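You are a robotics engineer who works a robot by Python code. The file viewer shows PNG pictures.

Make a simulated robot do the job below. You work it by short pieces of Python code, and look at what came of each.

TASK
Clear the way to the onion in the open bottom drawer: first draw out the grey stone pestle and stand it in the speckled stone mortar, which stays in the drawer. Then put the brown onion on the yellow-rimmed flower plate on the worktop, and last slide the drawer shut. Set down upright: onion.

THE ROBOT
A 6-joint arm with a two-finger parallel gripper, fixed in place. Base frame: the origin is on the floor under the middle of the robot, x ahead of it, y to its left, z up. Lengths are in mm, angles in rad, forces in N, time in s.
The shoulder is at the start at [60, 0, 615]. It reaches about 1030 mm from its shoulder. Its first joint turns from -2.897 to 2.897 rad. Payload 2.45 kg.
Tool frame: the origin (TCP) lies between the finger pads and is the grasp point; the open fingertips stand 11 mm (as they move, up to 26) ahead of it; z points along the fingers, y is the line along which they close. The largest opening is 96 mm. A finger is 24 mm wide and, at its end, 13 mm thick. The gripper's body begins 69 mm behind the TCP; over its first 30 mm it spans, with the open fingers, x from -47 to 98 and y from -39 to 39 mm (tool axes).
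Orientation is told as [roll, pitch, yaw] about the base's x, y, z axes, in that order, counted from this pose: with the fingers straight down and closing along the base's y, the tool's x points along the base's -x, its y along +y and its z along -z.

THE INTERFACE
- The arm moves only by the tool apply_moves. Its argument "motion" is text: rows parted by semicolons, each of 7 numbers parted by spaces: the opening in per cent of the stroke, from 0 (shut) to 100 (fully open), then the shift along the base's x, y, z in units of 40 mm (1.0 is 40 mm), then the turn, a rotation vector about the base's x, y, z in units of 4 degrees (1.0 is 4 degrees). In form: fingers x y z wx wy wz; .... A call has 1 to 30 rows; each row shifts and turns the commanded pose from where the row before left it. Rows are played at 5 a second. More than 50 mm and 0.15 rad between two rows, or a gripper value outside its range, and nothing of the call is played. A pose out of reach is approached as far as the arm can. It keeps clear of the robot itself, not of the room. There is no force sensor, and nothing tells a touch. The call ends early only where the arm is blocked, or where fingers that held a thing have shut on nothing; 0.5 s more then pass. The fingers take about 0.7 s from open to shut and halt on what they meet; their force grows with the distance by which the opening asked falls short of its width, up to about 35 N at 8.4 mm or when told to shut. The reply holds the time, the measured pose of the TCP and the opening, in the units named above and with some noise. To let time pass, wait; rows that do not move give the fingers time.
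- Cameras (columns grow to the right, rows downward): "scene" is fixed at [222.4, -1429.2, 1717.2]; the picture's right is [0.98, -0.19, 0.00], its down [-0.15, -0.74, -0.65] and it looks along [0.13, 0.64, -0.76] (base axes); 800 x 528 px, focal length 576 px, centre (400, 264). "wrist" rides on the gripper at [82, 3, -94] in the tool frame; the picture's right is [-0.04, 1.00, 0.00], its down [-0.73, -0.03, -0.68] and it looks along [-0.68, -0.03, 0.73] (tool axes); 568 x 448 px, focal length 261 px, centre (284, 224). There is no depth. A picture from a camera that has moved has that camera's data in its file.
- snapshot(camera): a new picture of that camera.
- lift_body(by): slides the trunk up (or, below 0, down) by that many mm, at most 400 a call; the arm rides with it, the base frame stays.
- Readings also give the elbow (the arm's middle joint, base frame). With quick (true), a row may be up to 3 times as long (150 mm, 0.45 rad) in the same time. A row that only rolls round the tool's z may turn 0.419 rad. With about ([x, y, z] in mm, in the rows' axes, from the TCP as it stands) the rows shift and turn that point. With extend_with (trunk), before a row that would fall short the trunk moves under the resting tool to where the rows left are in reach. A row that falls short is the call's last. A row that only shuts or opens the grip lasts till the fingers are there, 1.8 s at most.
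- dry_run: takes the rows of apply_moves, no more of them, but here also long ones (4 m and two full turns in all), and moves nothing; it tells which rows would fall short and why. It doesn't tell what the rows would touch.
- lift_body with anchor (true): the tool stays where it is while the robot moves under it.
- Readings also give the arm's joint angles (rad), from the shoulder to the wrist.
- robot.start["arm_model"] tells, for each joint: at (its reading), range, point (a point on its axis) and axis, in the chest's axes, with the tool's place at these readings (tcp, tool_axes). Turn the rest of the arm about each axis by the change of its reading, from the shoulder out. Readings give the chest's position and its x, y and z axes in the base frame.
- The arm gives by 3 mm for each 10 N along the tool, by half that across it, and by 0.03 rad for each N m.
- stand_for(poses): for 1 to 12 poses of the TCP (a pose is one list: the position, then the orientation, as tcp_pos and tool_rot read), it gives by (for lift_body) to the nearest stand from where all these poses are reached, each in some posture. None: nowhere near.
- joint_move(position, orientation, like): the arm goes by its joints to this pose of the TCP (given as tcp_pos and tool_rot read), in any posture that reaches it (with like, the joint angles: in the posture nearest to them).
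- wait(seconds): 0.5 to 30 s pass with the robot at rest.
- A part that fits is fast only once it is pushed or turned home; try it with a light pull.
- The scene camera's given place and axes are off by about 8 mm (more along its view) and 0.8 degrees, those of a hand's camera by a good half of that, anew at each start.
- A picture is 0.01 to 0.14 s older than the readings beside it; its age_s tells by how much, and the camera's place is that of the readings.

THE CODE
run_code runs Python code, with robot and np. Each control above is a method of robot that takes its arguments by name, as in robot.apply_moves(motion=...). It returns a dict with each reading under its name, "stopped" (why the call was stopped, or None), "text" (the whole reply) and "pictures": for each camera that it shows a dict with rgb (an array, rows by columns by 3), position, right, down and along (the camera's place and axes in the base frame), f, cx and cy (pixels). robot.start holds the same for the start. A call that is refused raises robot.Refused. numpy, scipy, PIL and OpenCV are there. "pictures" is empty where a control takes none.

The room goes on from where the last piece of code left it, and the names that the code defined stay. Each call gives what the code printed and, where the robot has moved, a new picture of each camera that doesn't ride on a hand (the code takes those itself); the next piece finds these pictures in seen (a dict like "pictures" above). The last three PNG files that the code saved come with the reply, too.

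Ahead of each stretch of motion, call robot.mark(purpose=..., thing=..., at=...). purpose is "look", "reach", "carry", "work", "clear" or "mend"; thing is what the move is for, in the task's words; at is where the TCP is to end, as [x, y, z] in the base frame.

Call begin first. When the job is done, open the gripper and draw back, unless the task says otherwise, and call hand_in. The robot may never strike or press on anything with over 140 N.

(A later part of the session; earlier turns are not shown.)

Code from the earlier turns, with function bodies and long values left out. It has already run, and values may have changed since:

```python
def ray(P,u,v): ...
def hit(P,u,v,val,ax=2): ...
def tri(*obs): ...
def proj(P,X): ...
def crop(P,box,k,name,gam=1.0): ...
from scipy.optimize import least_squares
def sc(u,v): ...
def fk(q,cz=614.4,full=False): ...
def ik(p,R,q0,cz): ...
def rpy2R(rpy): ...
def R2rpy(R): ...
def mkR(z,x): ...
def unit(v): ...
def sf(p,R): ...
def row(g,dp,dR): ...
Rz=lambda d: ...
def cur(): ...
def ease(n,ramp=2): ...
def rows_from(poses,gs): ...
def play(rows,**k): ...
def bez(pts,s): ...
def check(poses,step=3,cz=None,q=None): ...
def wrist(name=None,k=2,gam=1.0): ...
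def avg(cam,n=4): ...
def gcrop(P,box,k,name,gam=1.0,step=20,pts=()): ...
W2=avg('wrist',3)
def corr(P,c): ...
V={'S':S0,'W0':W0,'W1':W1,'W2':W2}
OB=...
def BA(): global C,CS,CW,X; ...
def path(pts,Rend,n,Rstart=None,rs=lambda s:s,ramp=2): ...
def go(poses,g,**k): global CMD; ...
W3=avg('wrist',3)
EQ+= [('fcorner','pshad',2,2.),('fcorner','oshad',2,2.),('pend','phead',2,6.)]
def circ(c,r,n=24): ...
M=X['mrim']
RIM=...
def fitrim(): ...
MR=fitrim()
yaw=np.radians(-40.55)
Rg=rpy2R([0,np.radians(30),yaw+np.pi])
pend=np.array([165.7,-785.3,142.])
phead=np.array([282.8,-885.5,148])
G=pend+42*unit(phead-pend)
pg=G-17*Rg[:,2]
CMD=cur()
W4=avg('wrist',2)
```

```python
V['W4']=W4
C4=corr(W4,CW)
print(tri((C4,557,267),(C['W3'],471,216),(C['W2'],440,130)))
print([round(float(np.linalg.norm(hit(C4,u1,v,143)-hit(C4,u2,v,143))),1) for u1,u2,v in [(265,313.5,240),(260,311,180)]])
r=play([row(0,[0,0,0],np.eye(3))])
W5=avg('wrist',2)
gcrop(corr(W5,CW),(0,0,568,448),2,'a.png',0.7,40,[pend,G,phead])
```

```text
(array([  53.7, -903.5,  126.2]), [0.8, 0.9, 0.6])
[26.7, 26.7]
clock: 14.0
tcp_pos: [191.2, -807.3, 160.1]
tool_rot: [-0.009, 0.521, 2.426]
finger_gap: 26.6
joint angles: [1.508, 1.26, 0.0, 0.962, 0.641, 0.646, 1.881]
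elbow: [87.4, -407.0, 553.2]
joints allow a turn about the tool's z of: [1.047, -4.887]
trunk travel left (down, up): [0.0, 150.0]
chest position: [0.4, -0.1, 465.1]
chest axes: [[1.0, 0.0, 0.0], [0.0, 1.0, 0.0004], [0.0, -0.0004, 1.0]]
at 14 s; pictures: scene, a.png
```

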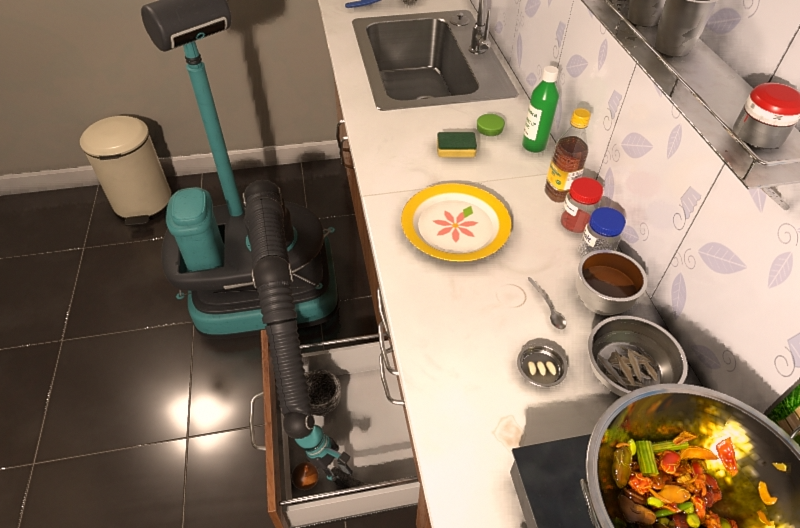

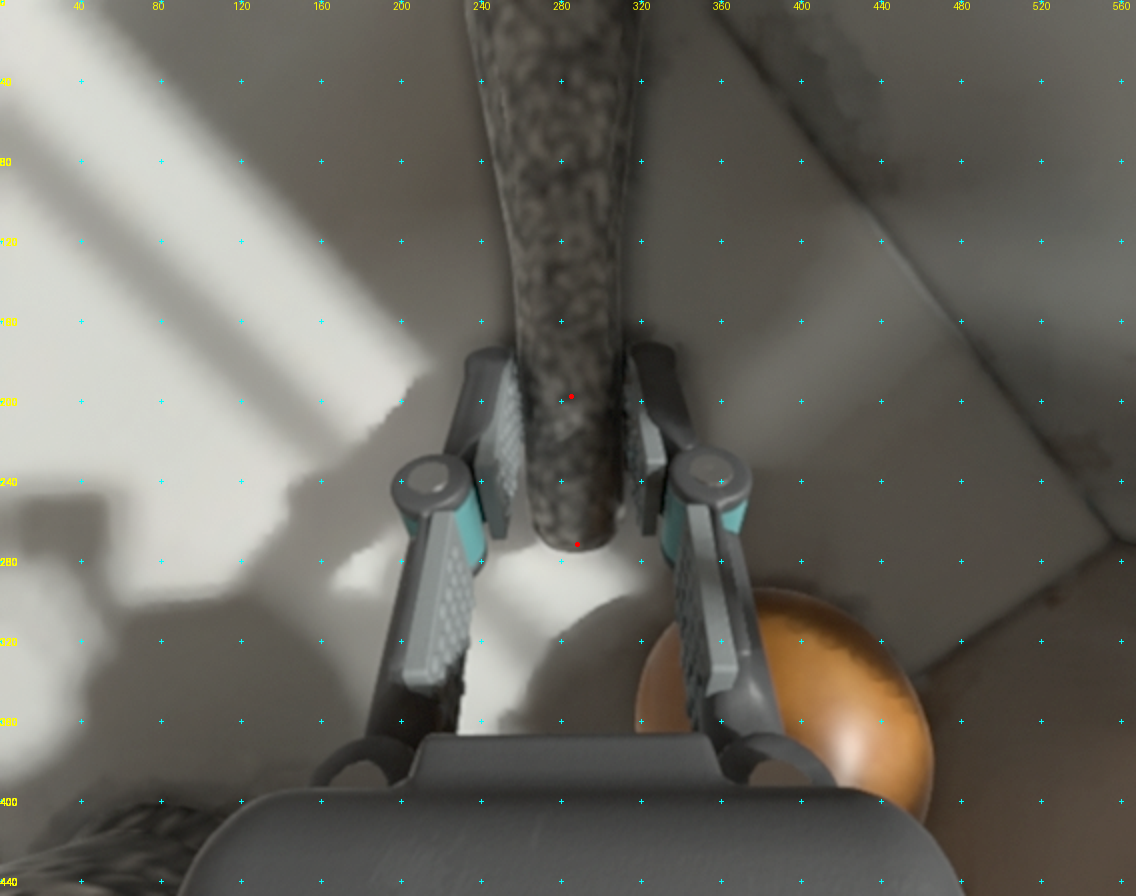

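```python
p,R=cur()
ax_w=unit(phead-pend)
Hc=R.T@(phead-19*ax_w-p);Ax=R.T@ax_w;En=R.T@(pend-p)
print(Hc,Ax,En)
def path_pt(off,pts,Rend,n,rs=lambda s:s,ramp=2):
    global CMD
    old=CMD;CMD=(old[0]+old[1]@off,old[1])
    ps=path(pts,Rend,n,rs=rs,ramp=ramp);CMD=old
    return [(p-R@off,R) for p,R in ps]
Rp=rpy2R([0,np.radians(-27),yaw+np.pi])
print('lean',np.degrees(np.arccos(-(Rp@Ax)[2])))
h0=CMD[0]+CMD[1]@Hc
poses=path_pt(Hc,[h0+[-3,15,110],[205,-690,285],[161,-572,266]],Rp,16,rs=lambda s:s**1.2,ramp=3)
check(poses,2)
print(robot.dry_run(motion=';'.join(rows_from(poses,0)))['text'])
robot.mark(purpose='carry',thing='grey stone pestle',at=(np.array([160,-571,168])-Rp@Hc).tolist())
go(poses,0)
W6=avg('wrist',3);C6=corr(W6,CW);p,R=cur()
gcrop(C6,(0,0,568,448),2,'a.png',0.7,40,[p+R@En,p+R@Hc]+circ(MR[:3],MR[3]))
```

```text
[81.599 -0.375 61.638] [ 0.886 -0.004  0.464] [-38.219   0.117  -1.066]
lean 35.37635003633049
0 tcp [ 191. -807.  160.] q [1.51 1.26 0.   0.97 0.65 0.63 1.87] e 0.0 elb [  94. -529.  511.] wr [ 107. -735.  351.] cam [ 207. -825.  282.]
2 tcp [ 190. -802.  184.] q [1.5  1.21 0.   1.   0.58 0.66 1.93] e 0.0 elb [  96. -525.  534.] wr [ 111. -735.  379.] cam [ 209. -823.  305.]
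4 tcp [ 183. -778.  236.] q [1.49 1.08 0.   1.09 0.41 0.73 2.09] e 0.0 elb [ 102. -509.  588.] wr [ 120. -724.  441.] cam [ 212. -806.  354.]
6 tcp [ 171. -736.  281.] q [1.47 0.95 0.   1.2  0.23 0.82 2.23] e 0.0 elb [ 109. -484.  640.] wr [ 130. -701.  496.] cam [ 212. -775.  392.]
8 tcp [ 158. -690.  313.] q [1.45 0.85 0.   1.3  0.08 0.93 2.36] e 0.0 elb [ 117. -460.  677.] wr [ 143. -677.  534.] cam [ 212. -739.  414.]
10 tcp [ 147. -643.  336.] q [ 1.42  0.77  0.    1.38 -0.06  1.04  2.46] e 0.0 elb [ 127. -438.  701.] wr [ 159. -654.  557.] cam [ 212. -703.  424.]
12 tcp [ 137. -598.  351.] q [ 1.39  0.72  0.    1.45 -0.17  1.17  2.54] e 0.0 elb [ 139. -421.  714.] wr [ 178. -633.  566.] cam [ 213. -666.  422.]
14 tcp [ 130. -559.  357.] q [ 1.35  0.7   0.    1.51 -0.25  1.27  2.61] e 0.0 elb [ 150. -411.  717.] wr [ 196. -616.  561.] cam [ 213. -634.  412.]
16 tcp [ 127. -543.  358.] q [ 1.34  0.7   0.    1.53 -0.28  1.31  2.64] e 0.0 elb [ 156. -408.  715.] wr [ 203. -609.  555.] cam [ 213. -621.  404.]
every row is in reach
clock: 17.7
tcp_pos: [126.0, -543.5, 360.5]
tool_rot: [-0.003, -0.47, 2.433]
finger_gap: 26.6
joint angles: [1.34, 0.691, 0.0, 1.534, -0.278, 1.316, 2.637]
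elbow: [126.2, -287.7, 759.1]
joints allow a turn about the tool's z of: [0.349, -5.585]
trunk travel left (down, up): [0.0, 150.0]
chest position: [0.4, -0.1, 465.1]
chest axes: [[1.0, 0.0, 0.0], [0.0, 1.0, 0.0004], [0.0, -0.0004, 1.0]]
cmd [ 126.8 -543.2  358. ] [ 0.    -0.471  2.434]
at 18 s; pictures: scene, a.png
```

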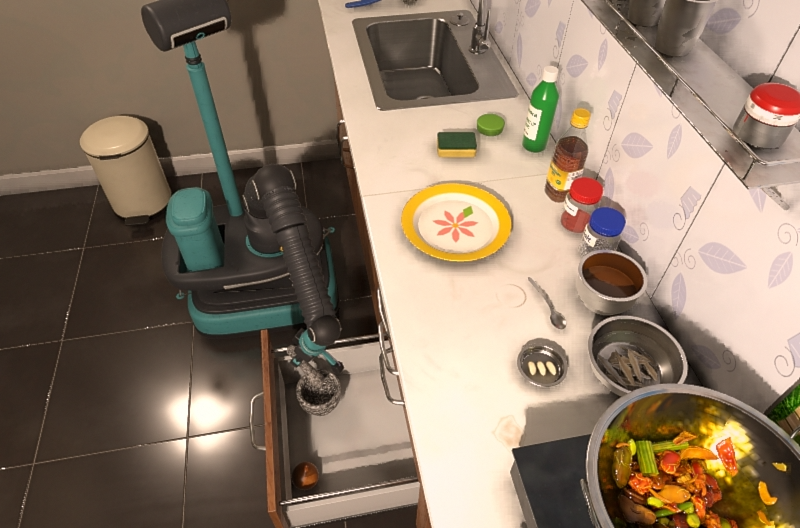

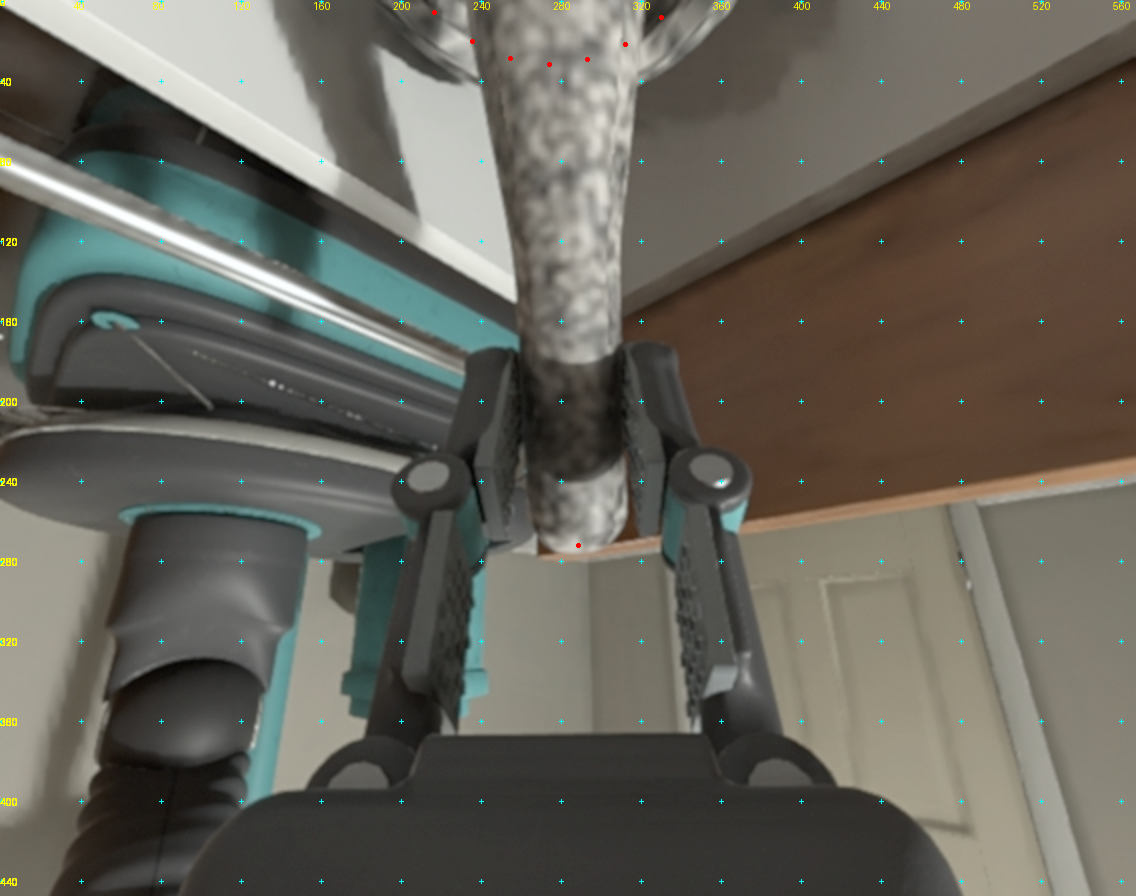

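```python
S6=seen['scene']
gcrop(corr(S6,CS),(270,320,370,430),9,'b.png',0.7,10,[p+R@En,p+R@Hc,p+R@(Hc+19*Ax),p])
go(path([np.array([161,-572,184])-Rp@Hc],Rp,6),0)
W7=avg('wrist',3);C7=corr(W7,CW);p,R=cur()
print('head',p+R@Hc)
gcrop(C7,(100,0,460,300),3,'a.png',0.7,20,[p+R@En,p+R@Hc]+circ(MR[:3],MR[3]))
```

```text
clock: 19.2
tcp_pos: [127.2, -543.3, 277.7]
tool_rot: [-0.003, -0.47, 2.433]
finger_gap: 26.6
joint angles: [1.34, 0.81, 0.0, 1.559, -0.29, 1.18, 2.679]
elbow: [135.2, -320.4, 723.8]
joints allow a turn about the tool's z of: [0.175, -5.585]
trunk travel left (down, up): [0.0, 150.0]
chest position: [0.4, -0.1, 465.1]
chest axes: [[1.0, 0.0, -0.0001], [0.0, 1.0, 0.0005], [0.0001, -0.0005, 1.0]]
cmd [ 126.8 -543.2  276. ] [ 0.    -0.471  2.434]
head [ 161.608 -572.053  185.791]
at 19 s; pictures: scene, b.png, a.png
```

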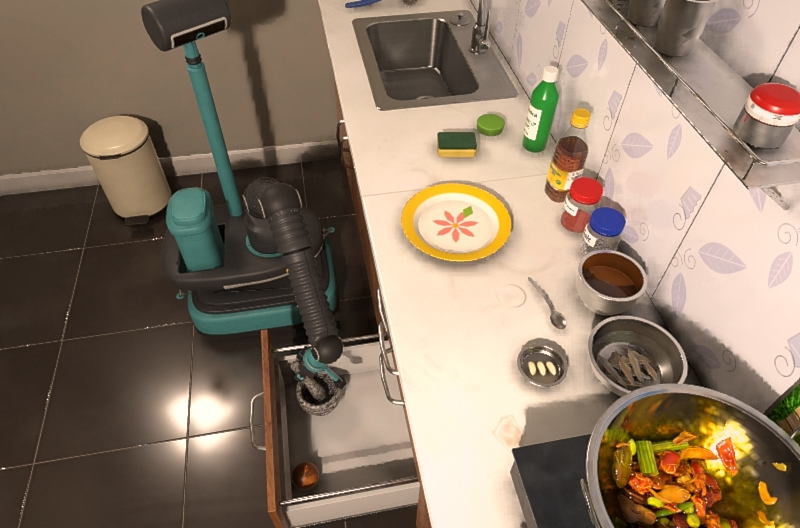

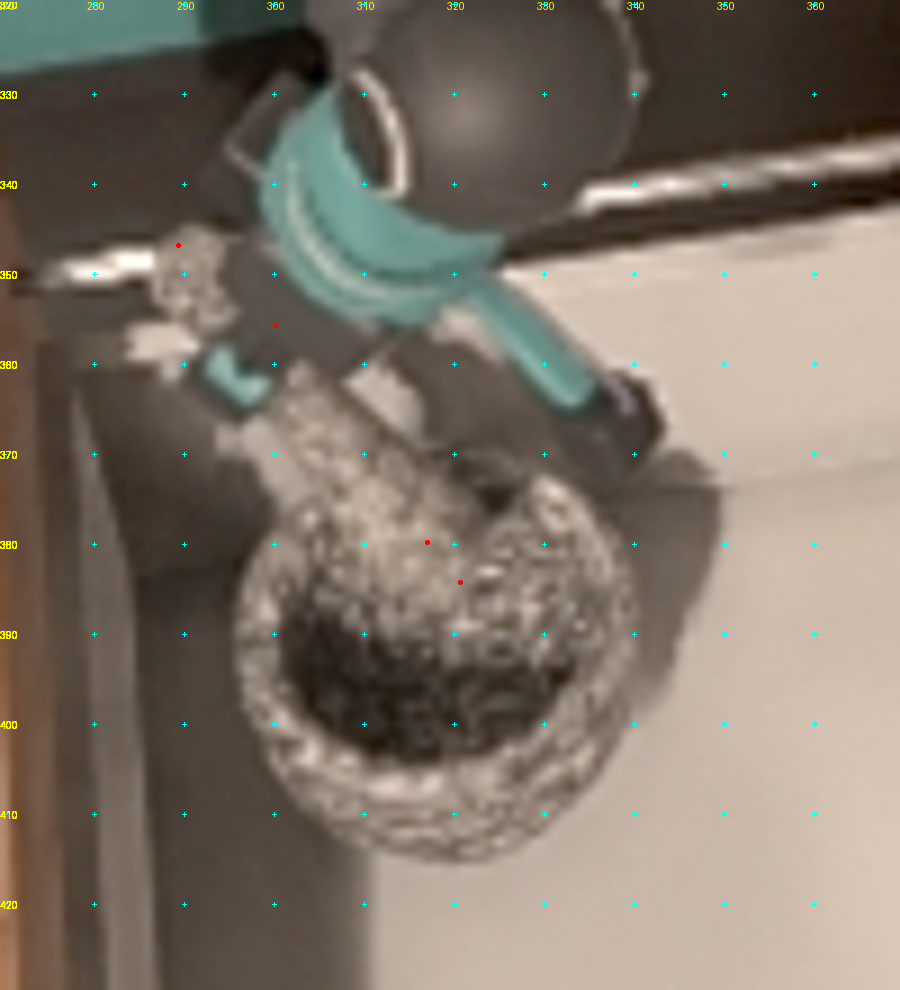

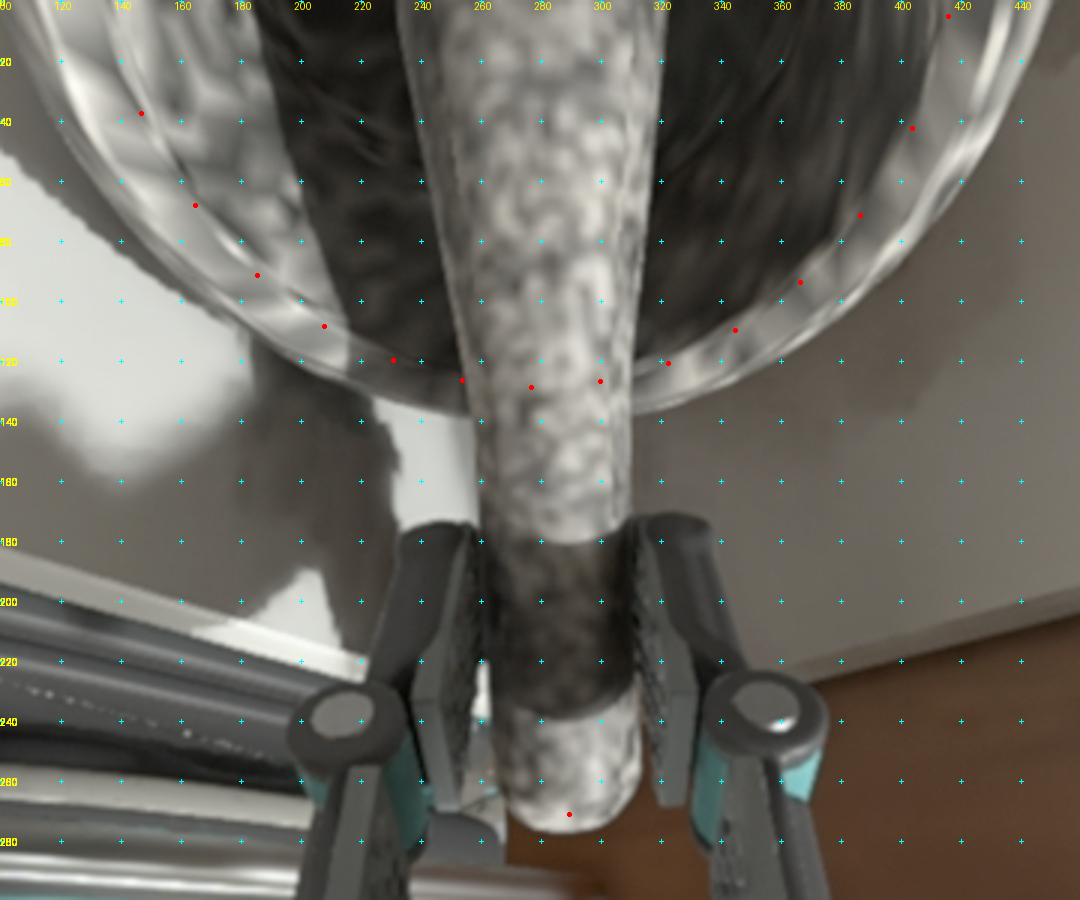

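```python
C['W7']=C7
RIM['W7']=[(136,0),(142,22),(154,48),(168,68),(185,88),(205,103),(230,117),(250,122),(320,117),(345,105),(370,85),(390,58),(405,30),(412,0)]
MR=fitrim()
def rimgap(p,R):
    h=p+R@Hc;ax=R@Ax
    return min(np.linalg.norm(np.cross(c-h,ax)) for c in circ(MR[:3],MR[3],180))
print(rimgap(p,R))
tgt=np.array([160.5,-571.5,168])-Rp@Hc
print(rimgap(tgt+(p-CMD[0]),R))
go(path([tgt],Rp,3,ramp=1),0)
W8=avg('wrist',3);C8=corr(W8,CW);p,R=cur()
print('head',p+R@Hc,rimgap(p,R))
gcrop(C8,(100,0,460,300),3,'a.png',0.7,20,[p+R@En,p+R@Hc]+circ(MR[:3],MR[3]))
```

```text
rim [ 160.071 -570.098  217.092   50.339] 3.185692143777551
24.842358213672487
14.989628816448425
clock: 20.7
tcp_pos: [126.5, -543.0, 262.0]
tool_rot: [-0.003, -0.468, 2.433]
finger_gap: 26.6
joint angles: [1.34, 0.834, 0.0, 1.56, -0.295, 1.152, 2.688]
elbow: [135.0, -326.9, 714.7]
joints allow a turn about the tool's z of: [0.175, -5.585]
trunk travel left (down, up): [0.0, 150.0]
chest position: [0.4, -0.0, 465.2]
chest axes: [[1.0, 0.0, 0.0], [0.0, 1.0, 0.0002], [0.0, -0.0002, 1.0]]
cmd [ 126.3 -542.7  260. ] [ 0.    -0.471  2.434]
head [ 161.047 -571.873  170.181] 15.217848920348068
at 21 s; pictures: scene, a.png
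```

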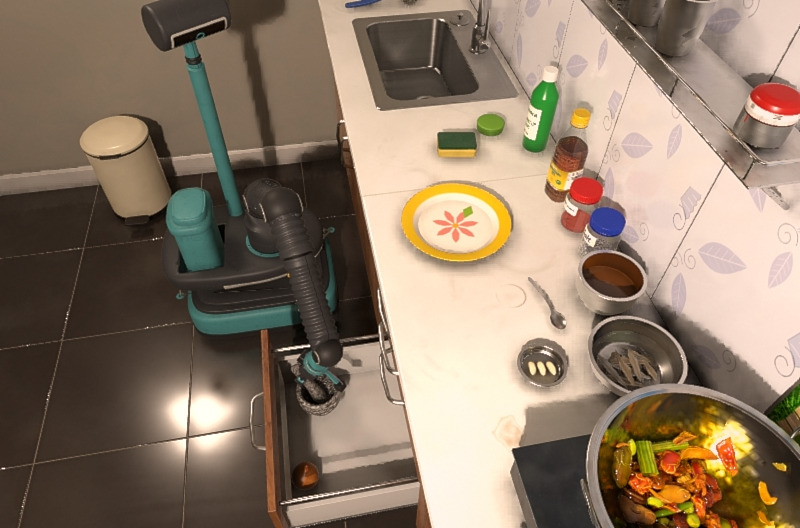

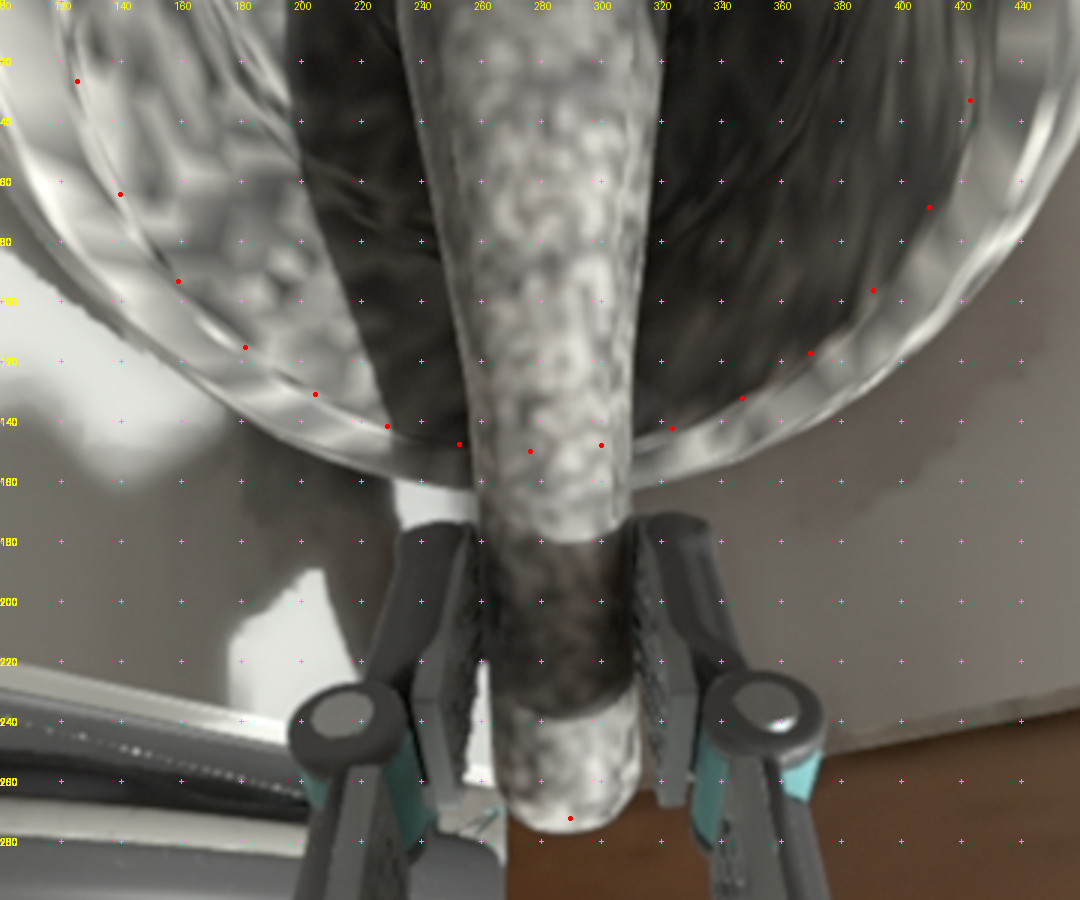

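```python
Rp2=rpy2R([0,np.radians(-30),yaw+np.pi])
tgt=np.array([160.5,-571.5,162])-Rp2@Hc
print(rimgap(tgt+(p-CMD[0]),Rp2))
robot.mark(purpose='carry',thing='grey stone pestle',at=tgt.tolist())
go(path([tgt],Rp2,2,ramp=0),0)
W9=avg('wrist',3);C9=corr(W9,CW);p,R=cur()
print('head',p+R@Hc,rimgap(p,R))
gcrop(C9,(100,0,460,300),3,'a.png',0.7,20,[p+R@En,p+R@Hc]+circ(MR[:3],MR[3]))
```

```text
15.451016713930018
clock: 21.5
tcp_pos: [129.9, -547.6, 263.7]
tool_rot: [-0.01, -0.521, 2.433]
finger_gap: 26.6
joint angles: [1.328, 0.867, 0.0, 1.506, -0.305, 1.227, 2.693]
elbow: [145.0, -332.0, 704.2]
joints allow a turn about the tool's z of: [0.175, -5.585]
trunk travel left (down, up): [0.0, 150.0]
chest position: [0.3, 0.1, 465.3]
chest axes: [[1.0, -0.0002, 0.0002], [0.0002, 1.0, -0.0003], [-0.0002, 0.0003, 1.0]]
cmd [ 130.  -545.9  256.2] [ 0.    -0.524  2.434]
head [ 160.989 -572.941  169.63 ] 19.026564342375536
at 22 s; pictures: scene, a.png
```

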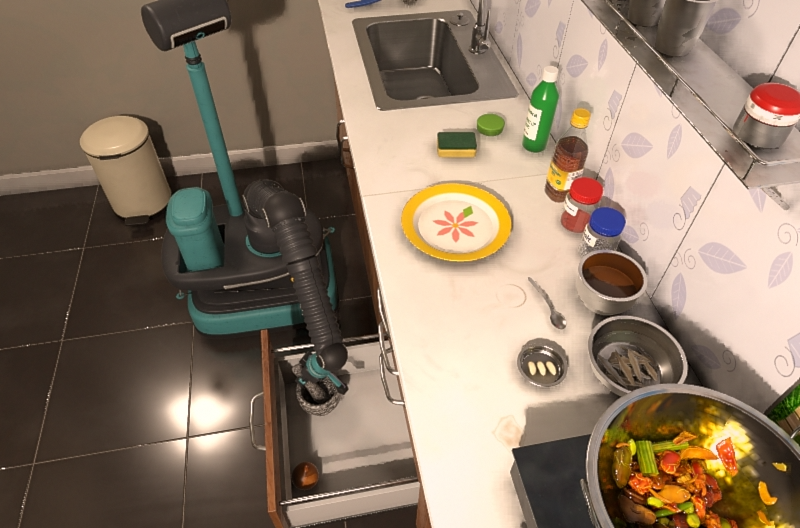

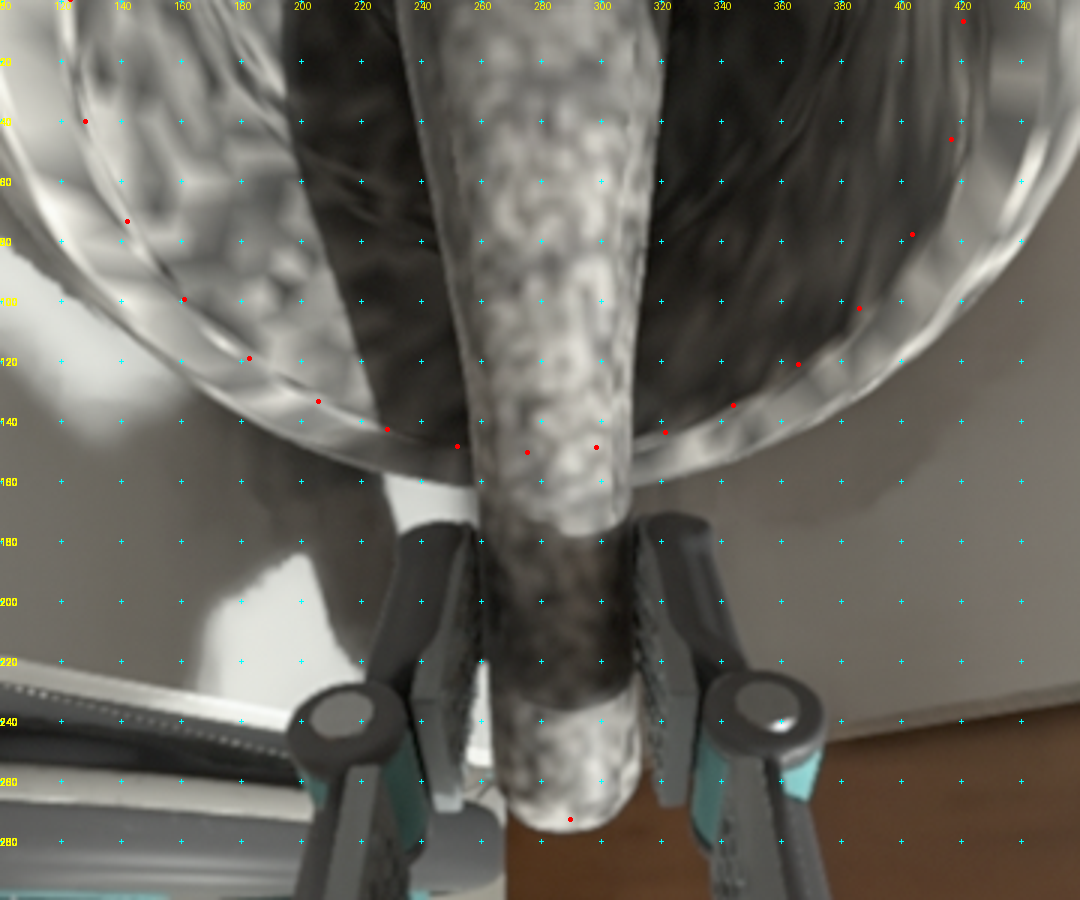

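```python
Rp3=rpy2R([0,np.radians(-26.3),yaw+np.pi])
tgt=np.array([160.5,-571.5,167.5])-Rp3@Hc
robot.mark(purpose='carry',thing='grey stone pestle',at=tgt.tolist())
ps=path([tgt],Rp3,2,ramp=0);ps+= [ps[-1],ps[-1]]
go(ps,[0,0,0,52])
W10=avg('wrist',3);C10=corr(W10,CW);p,R=cur()
gcrop(C10,(100,0,460,300),3,'a.png',0.7,20,[p+R@En,p+R@Hc]+circ(MR[:3],MR[3]))
```

```text
clock: 22.8
tcp_pos: [125.5, -543.5, 260.4]
tool_rot: [-0.003, -0.46, 2.432]
finger_gap: 50.3
joint angles: [1.344, 0.831, 0.0, 1.569, -0.293, 1.14, 2.684]
elbow: [135.3, -326.8, 715.9]
joints allow a turn about the tool's z of: [0.175, -5.585]
trunk travel left (down, up): [0.0, 150.0]
chest position: [0.4, -0.1, 465.1]
chest axes: [[1.0, 0.0002, 0.0], [-0.0002, 1.0, 0.0003], [0.0, -0.0003, 1.0]]
cmd [ 125.4 -542.   258.9] [ 0.    -0.459  2.434]
at 23 s; pictures: scene, a.png
```

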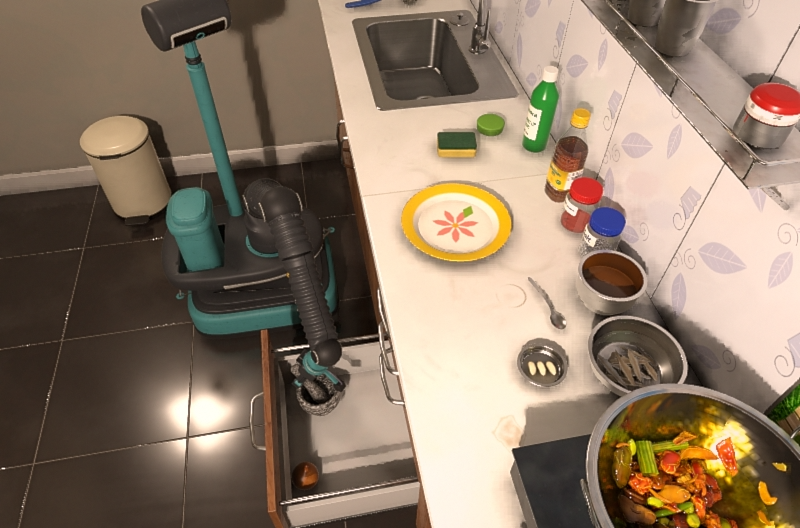

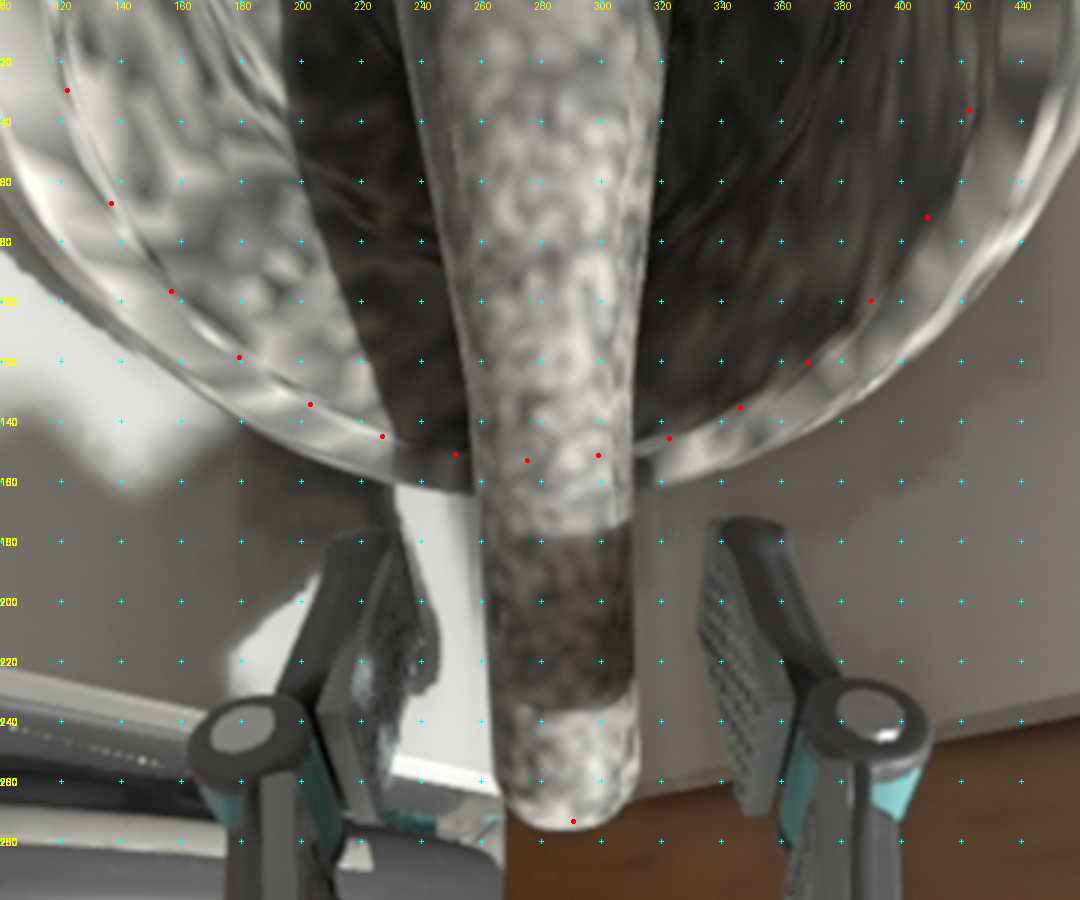

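```python
C['W4']=C4;C['W6']=C6
SIL={'W2':[(380,126.7),(370,128.5),(360,135),(354,143),(351,154),(353,163),(360,171),(382,173.5),(392,167),(398,159),(401,148),(399,138),(391,129.5)],
'W3':[(345,235.5),(335,241),(325,252),(319,264),(317.5,275),(320,289),(330,305),(340,311.5),(350,315),(362,316)],
'W4':[(317,355),(322,328),(340,305),(365,295),(410,302),(435,318),(455,345),(466,375),(464,400)],
'S':[(291.5,477),(304.5,461.5),(317.7,475),(304,489)]}
def fitonion():
    def f(x):
        out=[];s=np.array([1,1,x[3]/x[4]])
        for k in SIL:
            for u,v in SIL[k]:
                o,d=ray(C[k],u,v);o=(o-x[:3])*s;d=unit(d*s)
                out.append((np.linalg.norm(np.cross(o,d))-x[3])*(0.4 if k=='S' else 1))
        return out+[(x[4]-x[3])*0.1]
    s=least_squares(f,[97,-794,160,35,34]);print('onion',s.x,np.abs(s.fun).max());return s.x
ON=fitonion()
print('tip',tri((C['W2'],379.8,148),(C['W3'],364.3,297.7)))
print('panel top',hit(C6,400,257,44.5,0),hit(C6,560,229,44.5,0),hit(C['W2'],300,326,44.5,0),hit(C['W2'],560,135,44.5,0))
print('wall foot',hit(C4,457,338,126.5),hit(C4,557,267,126.5),hit(C['W3'],300,358,126.5),hit(C['W3'],345,317,126.5))
print('wall top',hit(C6,330,139,54,0),hit(C6,560,12,54,0))
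Ro=rpy2R([0,np.radians(-30),np.radians(200)])
po=ON[:3]-3*Ro[:,2]
pre=po-Ro[:,2]*70+[0,0,30]
p,R=CMD
ps1=path([p-R[:,2]*55+[0,0,15]],R,3,ramp=1)
old=CMD
poses=path([p-R[:,2]*125+[0,0,25],[190,-700,370],pre],Ro,12,rs=lambda s:np.clip((s-0.15)/0.85,0,1))
check(poses,1)
print(robot.dry_run(motion=';'.join(rows_from(poses,52)+[row(92,po-pre,np.eye(3))]))['text'])
```

```text
onion [  97.404 -792.92   157.909   36.364   35.765] 1.4753891648241577
tip (array([ 104.4, -788.3,  203.5]), [0.2, 0.2])
panel top [  44.5   -564.301  368.392] [  44.5   -635.104  367.979] [  44.5   -592.843  370.953] [  44.5   -862.21   357.836]
wall foot [  53.269 -831.246  126.5  ] [  54.468 -903.941  126.5  ] [  52.55  -678.546  126.5  ] [  55.804 -747.075  126.5  ]
wall top [  54.    -528.598  264.911] [  54.    -663.446  264.288]
0 tcp [ 125. -542.  259.] q [ 1.34  0.83  0.    1.57 -0.3   1.13  2.69] e 0.0 elb [ 161. -435.  651.] wr [ 200. -606.  458.] cam [ 211. -619.  307.]
1 tcp [ 129. -545.  269.] q [ 1.34  0.82  0.    1.56 -0.29  1.15  2.68] e 0.0 elb [ 162. -434.  657.] wr [ 203. -609.  468.] cam [ 214. -622.  317.]
2 tcp [ 135. -552.  289.] q [ 1.33  0.81  0.    1.52 -0.28  1.21  2.67] e 0.0 elb [ 165. -432.  668.] wr [ 210. -616.  488.] cam [ 221. -630.  337.]
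3 tcp [ 146. -568.  317.] q [ 1.31  0.8   0.    1.46 -0.3   1.27  2.62] e 0.0 elb [ 173. -432.  680.] wr [ 225. -628.  515.] cam [ 236. -640.  364.]
4 tcp [ 156. -592.  339.] q [ 1.29  0.81  0.    1.37 -0.34  1.32  2.51] e 0.0 elb [ 184. -435.  686.] wr [ 243. -641.  536.] cam [ 254. -652.  385.]
5 tcp [ 163. -622.  350.] q [ 1.28  0.85  0.    1.26 -0.38  1.36  2.4 ] e 0.0 elb [ 193. -445.  681.] wr [ 258. -660.  547.] cam [ 269. -669.  396.]
6 tcp [ 167. -655.  349.] q [ 1.28  0.91  0.    1.14 -0.42  1.38  2.28] e 0.0 elb [ 200. -460.  667.] wr [ 267. -681.  545.] cam [ 278. -689.  394.]
7 tcp [ 166. -687.  338.] q [ 1.28  0.98  0.    1.04 -0.46  1.36  2.16] e 0.0 elb [ 202. -475.  647.] wr [ 270. -701.  534.] cam [ 281. -707.  382.]
8 tcp [ 161. -715.  321.] q [ 1.29  1.05  0.    0.96 -0.49  1.33  2.05] e 0.0 elb [ 202. -488.  624.] wr [ 268. -716.  515.] cam [ 278. -721.  364.]
9 tcp [ 153. -740.  300.] q [ 1.3   1.1   0.    0.9  -0.53  1.27  1.93] e 0.0 elb [ 198. -499.  602.] wr [ 261. -728.  493.] cam [ 271. -731.  342.]
10 tcp [ 144. -762.  276.] q [ 1.32  1.15  0.    0.86 -0.56  1.2   1.83] e 0.0 elb [ 191. -508.  581.] wr [ 250. -737.  469.] cam [ 259. -738.  318.]
11 tcp [ 136. -774.  260.] q [ 1.33  1.18  0.    0.84 -0.58  1.14  1.76] e 0.0 elb [ 185. -513.  567.] wr [ 241. -741.  452.] cam [ 249. -742.  300.]
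12 tcp [ 132. -780.  251.] q [ 1.34  1.2   0.    0.84 -0.59  1.11  1.72] e 0.0 elb [ 182. -515.  560.] wr [ 236. -743.  443.] cam [ 244. -743.  292.]
every row is in reach
at 23 s; pictures: scene
```

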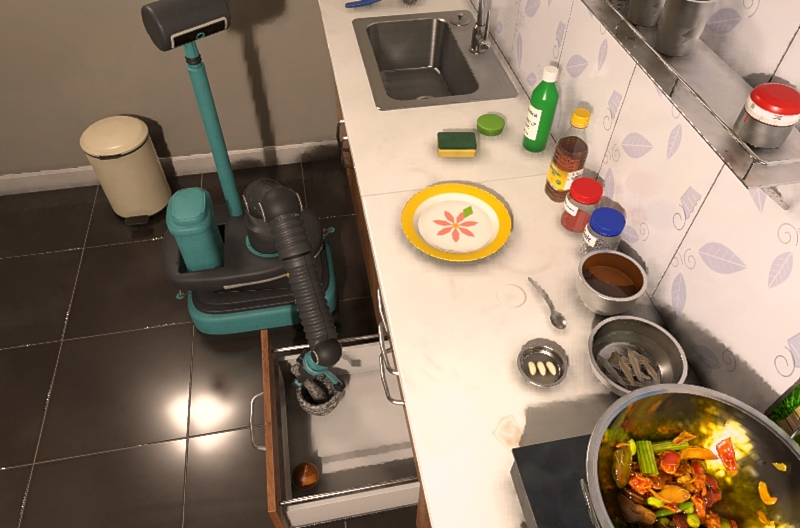

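```python
pre=po-Ro[:,2]*65+[0,0,25]
poses=path([p-R[:,2]*105+[0,0,30],[135,-690,350],pre],Ro,12,rs=lambda s:np.clip((s-0.15)/0.85,0,1))
check(poses,1)
robot.mark(purpose='reach',thing='brown onion',at=po.tolist())
go(poses,[52]*4+[100]*8)
W11=avg('wrist',3);C11=corr(W11,CW);p,R=cur()
gcrop(C11,(0,0,568,448),2,'a.png',0.7,40,[ON[:3],X['otip']]+circ(ON[:3],ON[3]))
```

```text
0 tcp [ 125. -542.  259.] q [ 1.34  0.83  0.    1.57 -0.3   1.13  2.69] e 0.0 elb [ 161. -435.  651.] wr [ 200. -606.  458.] cam [ 211. -619.  307.]
1 tcp [ 128. -545.  269.] q [ 1.34  0.82  0.    1.56 -0.29  1.15  2.68] e 0.0 elb [ 162. -434.  657.] wr [ 203. -609.  467.] cam [ 214. -622.  317.]
2 tcp [ 133. -552.  288.] q [ 1.33  0.81  0.    1.53 -0.28  1.2   2.67] e 0.0 elb [ 164. -433.  667.] wr [ 208. -616.  487.] cam [ 219. -629.  336.]
3 tcp [ 140. -569.  314.] q [ 1.32  0.8   0.    1.46 -0.3   1.26  2.61] e 0.0 elb [ 170. -433.  679.] wr [ 219. -628.  512.] cam [ 230. -640.  361.]
4 tcp [ 143. -594.  332.] q [ 1.31  0.81  0.    1.38 -0.34  1.3   2.5 ] e 0.0 elb [ 176. -438.  682.] wr [ 231. -643.  530.] cam [ 242. -654.  379.]
5 tcp [ 143. -625.  338.] q [ 1.31  0.86  0.    1.28 -0.39  1.33  2.39] e 0.0 elb [ 181. -450.  675.] wr [ 238. -663.  535.] cam [ 249. -672.  384.]
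6 tcp [ 142. -656.  334.] q [ 1.31  0.91  0.    1.18 -0.43  1.32  2.27] e 0.0 elb [ 183. -464.  661.] wr [ 242. -682.  530.] cam [ 253. -690.  379.]
7 tcp [ 139. -685.  322.] q [ 1.31  0.97  0.    1.1  -0.47  1.3   2.16] e 0.0 elb [ 185. -477.  643.] wr [ 243. -699.  517.] cam [ 254. -705.  366.]
8 tcp [ 136. -712.  306.] q [ 1.32  1.03  0.    1.02 -0.51  1.27  2.05] e 0.0 elb [ 185. -489.  622.] wr [ 242. -713.  500.] cam [ 253. -717.  349.]
9 tcp [ 133. -737.  287.] q [ 1.33  1.09  0.    0.96 -0.54  1.22  1.94] e 0.0 elb [ 185. -500.  600.] wr [ 241. -725.  480.] cam [ 250. -728.  329.]
10 tcp [ 131. -760.  265.] q [ 1.33  1.15  0.    0.89 -0.57  1.16  1.83] e 0.0 elb [ 183. -509.  577.] wr [ 238. -735.  458.] cam [ 246. -737.  306.]
11 tcp [ 130. -774.  250.] q [ 1.34  1.19  0.    0.85 -0.58  1.13  1.76] e 0.0 elb [ 182. -515.  561.] wr [ 235. -741.  442.] cam [ 243. -741.  290.]
12 tcp [ 129. -781.  242.] q [ 1.34  1.21  0.    0.83 -0.59  1.1   1.72] e 0.0 elb [ 181. -517.  553.] wr [ 234. -743.  434.] cam [ 241. -744.  282.]
clock: 25.9
tcp_pos: [130.1, -781.8, 243.3]
tool_rot: [-0.005, -0.523, -2.795]
finger_gap: 95.7
joint angles: [1.342, 1.216, 0.0, 0.815, -0.581, 1.124, 1.717]
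elbow: [154.2, -390.3, 571.0]
joints allow a turn about the tool's z of: [1.222, -4.712]
trunk travel left (down, up): [0.0, 150.0]
chest position: [0.4, -0.1, 465.1]
chest axes: [[1.0, 0.0, 0.0], [0.0, 1.0, 0.0003], [0.0, -0.0003, 1.0]]
cmd [ 129.4 -781.3  241.8] [ 0.    -0.524 -2.793]
at 26 s; pictures: scene, a.png
```

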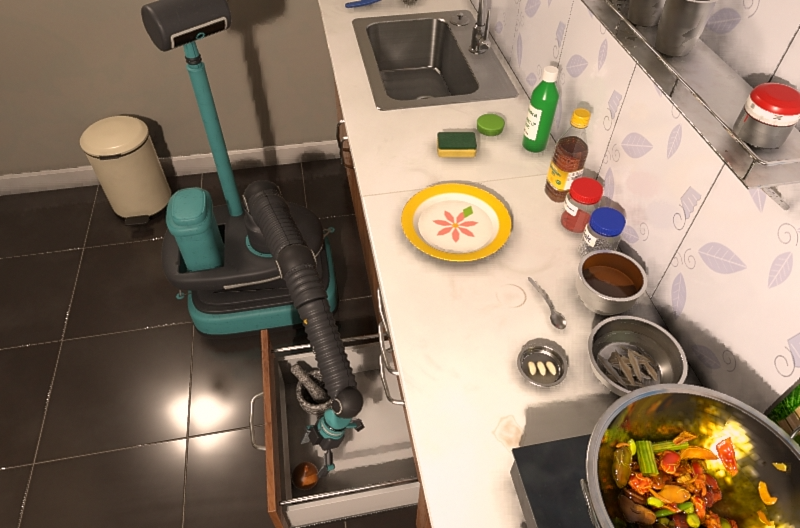

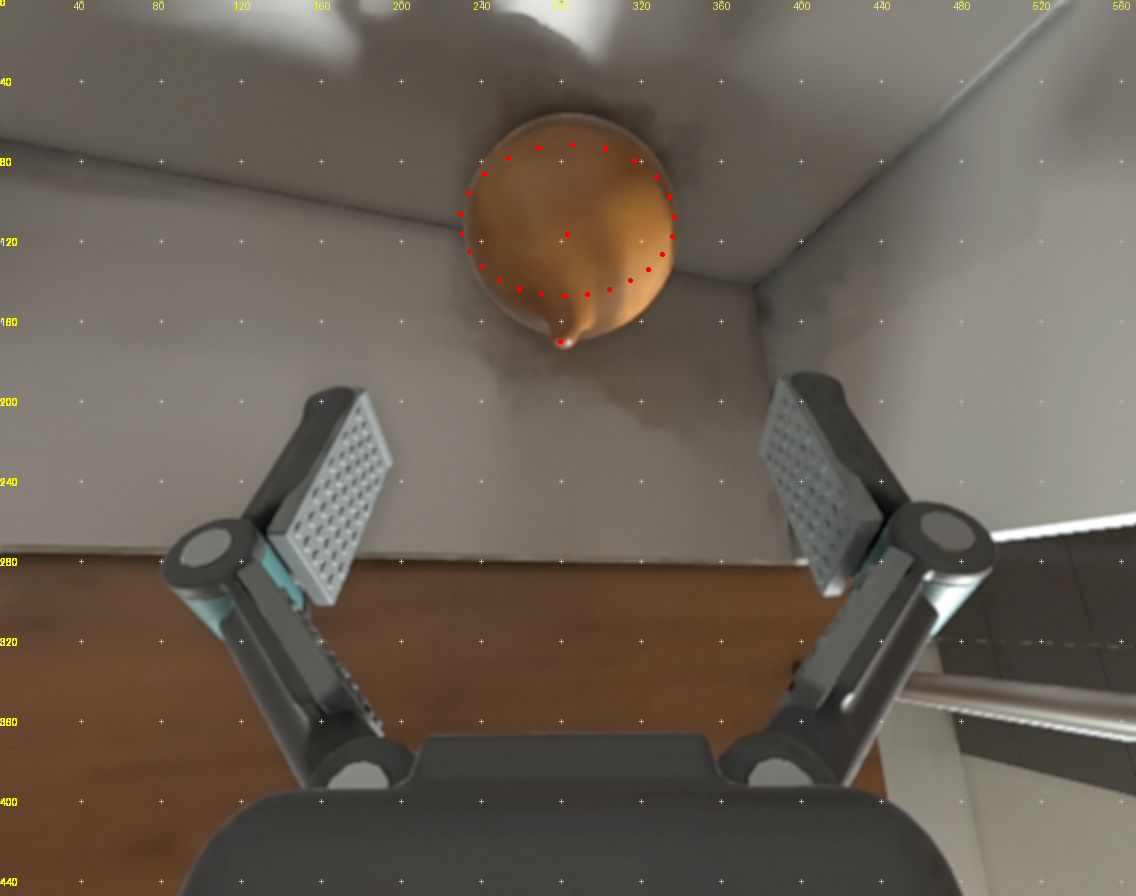

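```python
C['W11']=C11
SIL['W11']=[(230,112),(235,87),(255,64),(284,55.5),(312,62),(332,84),(338,112),(333,140),(315,161),(255,160),(237,140)]
ON=fitonion()
print('tip',tri((C['W2'],379.8,148),(C['W3'],364.3,297.7),(C11,281.5,171)))
po=ON[:3]-3*Ro[:,2]-[0,0,1]
robot.mark(purpose='reach',thing='brown onion',at=po.tolist())
go(path([po-Ro[:,2]*35,po],Ro,6),100)
W12=avg('wrist',2);C12=corr(W12,CW)
gcrop(C12,(0,0,568,448),2,'a.png',0.7,40,[ON[:3],X['otip']]+circ(ON[:3],ON[3]))
p,R=cur()
if np.linalg.norm(p-po)<4:
    r=play([row(0,[0,0,0],np.eye(3))])
    W13=avg('wrist',2);C13=corr(W13,CW)
    gcrop(C13,(0,0,568,448),2,'b.png',0.7,40,[ON[:3],X['otip']]+circ(ON[:3],ON[3]))
```

```text
onion [  97.612 -793.136  158.22    36.381   35.756] 1.3242603607188173
tip (array([ 104.6, -788.5,  204.2]), [0.4, 0.3, 0.5])
clock: 27.5
tcp_pos: [98.2, -793.2, 161.2]
tool_rot: [-0.005, -0.523, -2.796]
finger_gap: 95.7
joint angles: [1.384, 1.377, 0.0, 0.702, -0.599, 1.065, 1.71]
elbow: [135.5, -407.6, 504.4]
joints allow a turn about the tool's z of: [1.222, -4.712]
trunk travel left (down, up): [0.0, 150.0]
chest position: [0.4, -0.1, 465.1]
chest axes: [[1.0, 0.0, 0.0], [0.0, 1.0, 0.0003], [0.0, -0.0003, 1.0]]
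cmd [  99.  -792.6  159.8] [ 0.    -0.524 -2.793]
clock: 29.0
tcp_pos: [97.8, -793.5, 160.9]
tool_rot: [-0.005, -0.523, -2.796]
finger_gap: 72.2
joint angles: [1.384, 1.374, 0.0, 0.709, -0.6, 1.061, 1.714]
elbow: [136.7, -409.3, 507.5]
joints allow a turn about the tool's z of: [1.222, -4.712]
trunk travel left (down, up): [0.0, 150.0]
chest position: [0.4, -0.1, 465.1]
chest axes: [[1.0, 0.0, 0.0], [0.0, 1.0, 0.0003], [0.0, -0.0003, 1.0]]
at 29 s; pictures: scene, a.png, b.png
```

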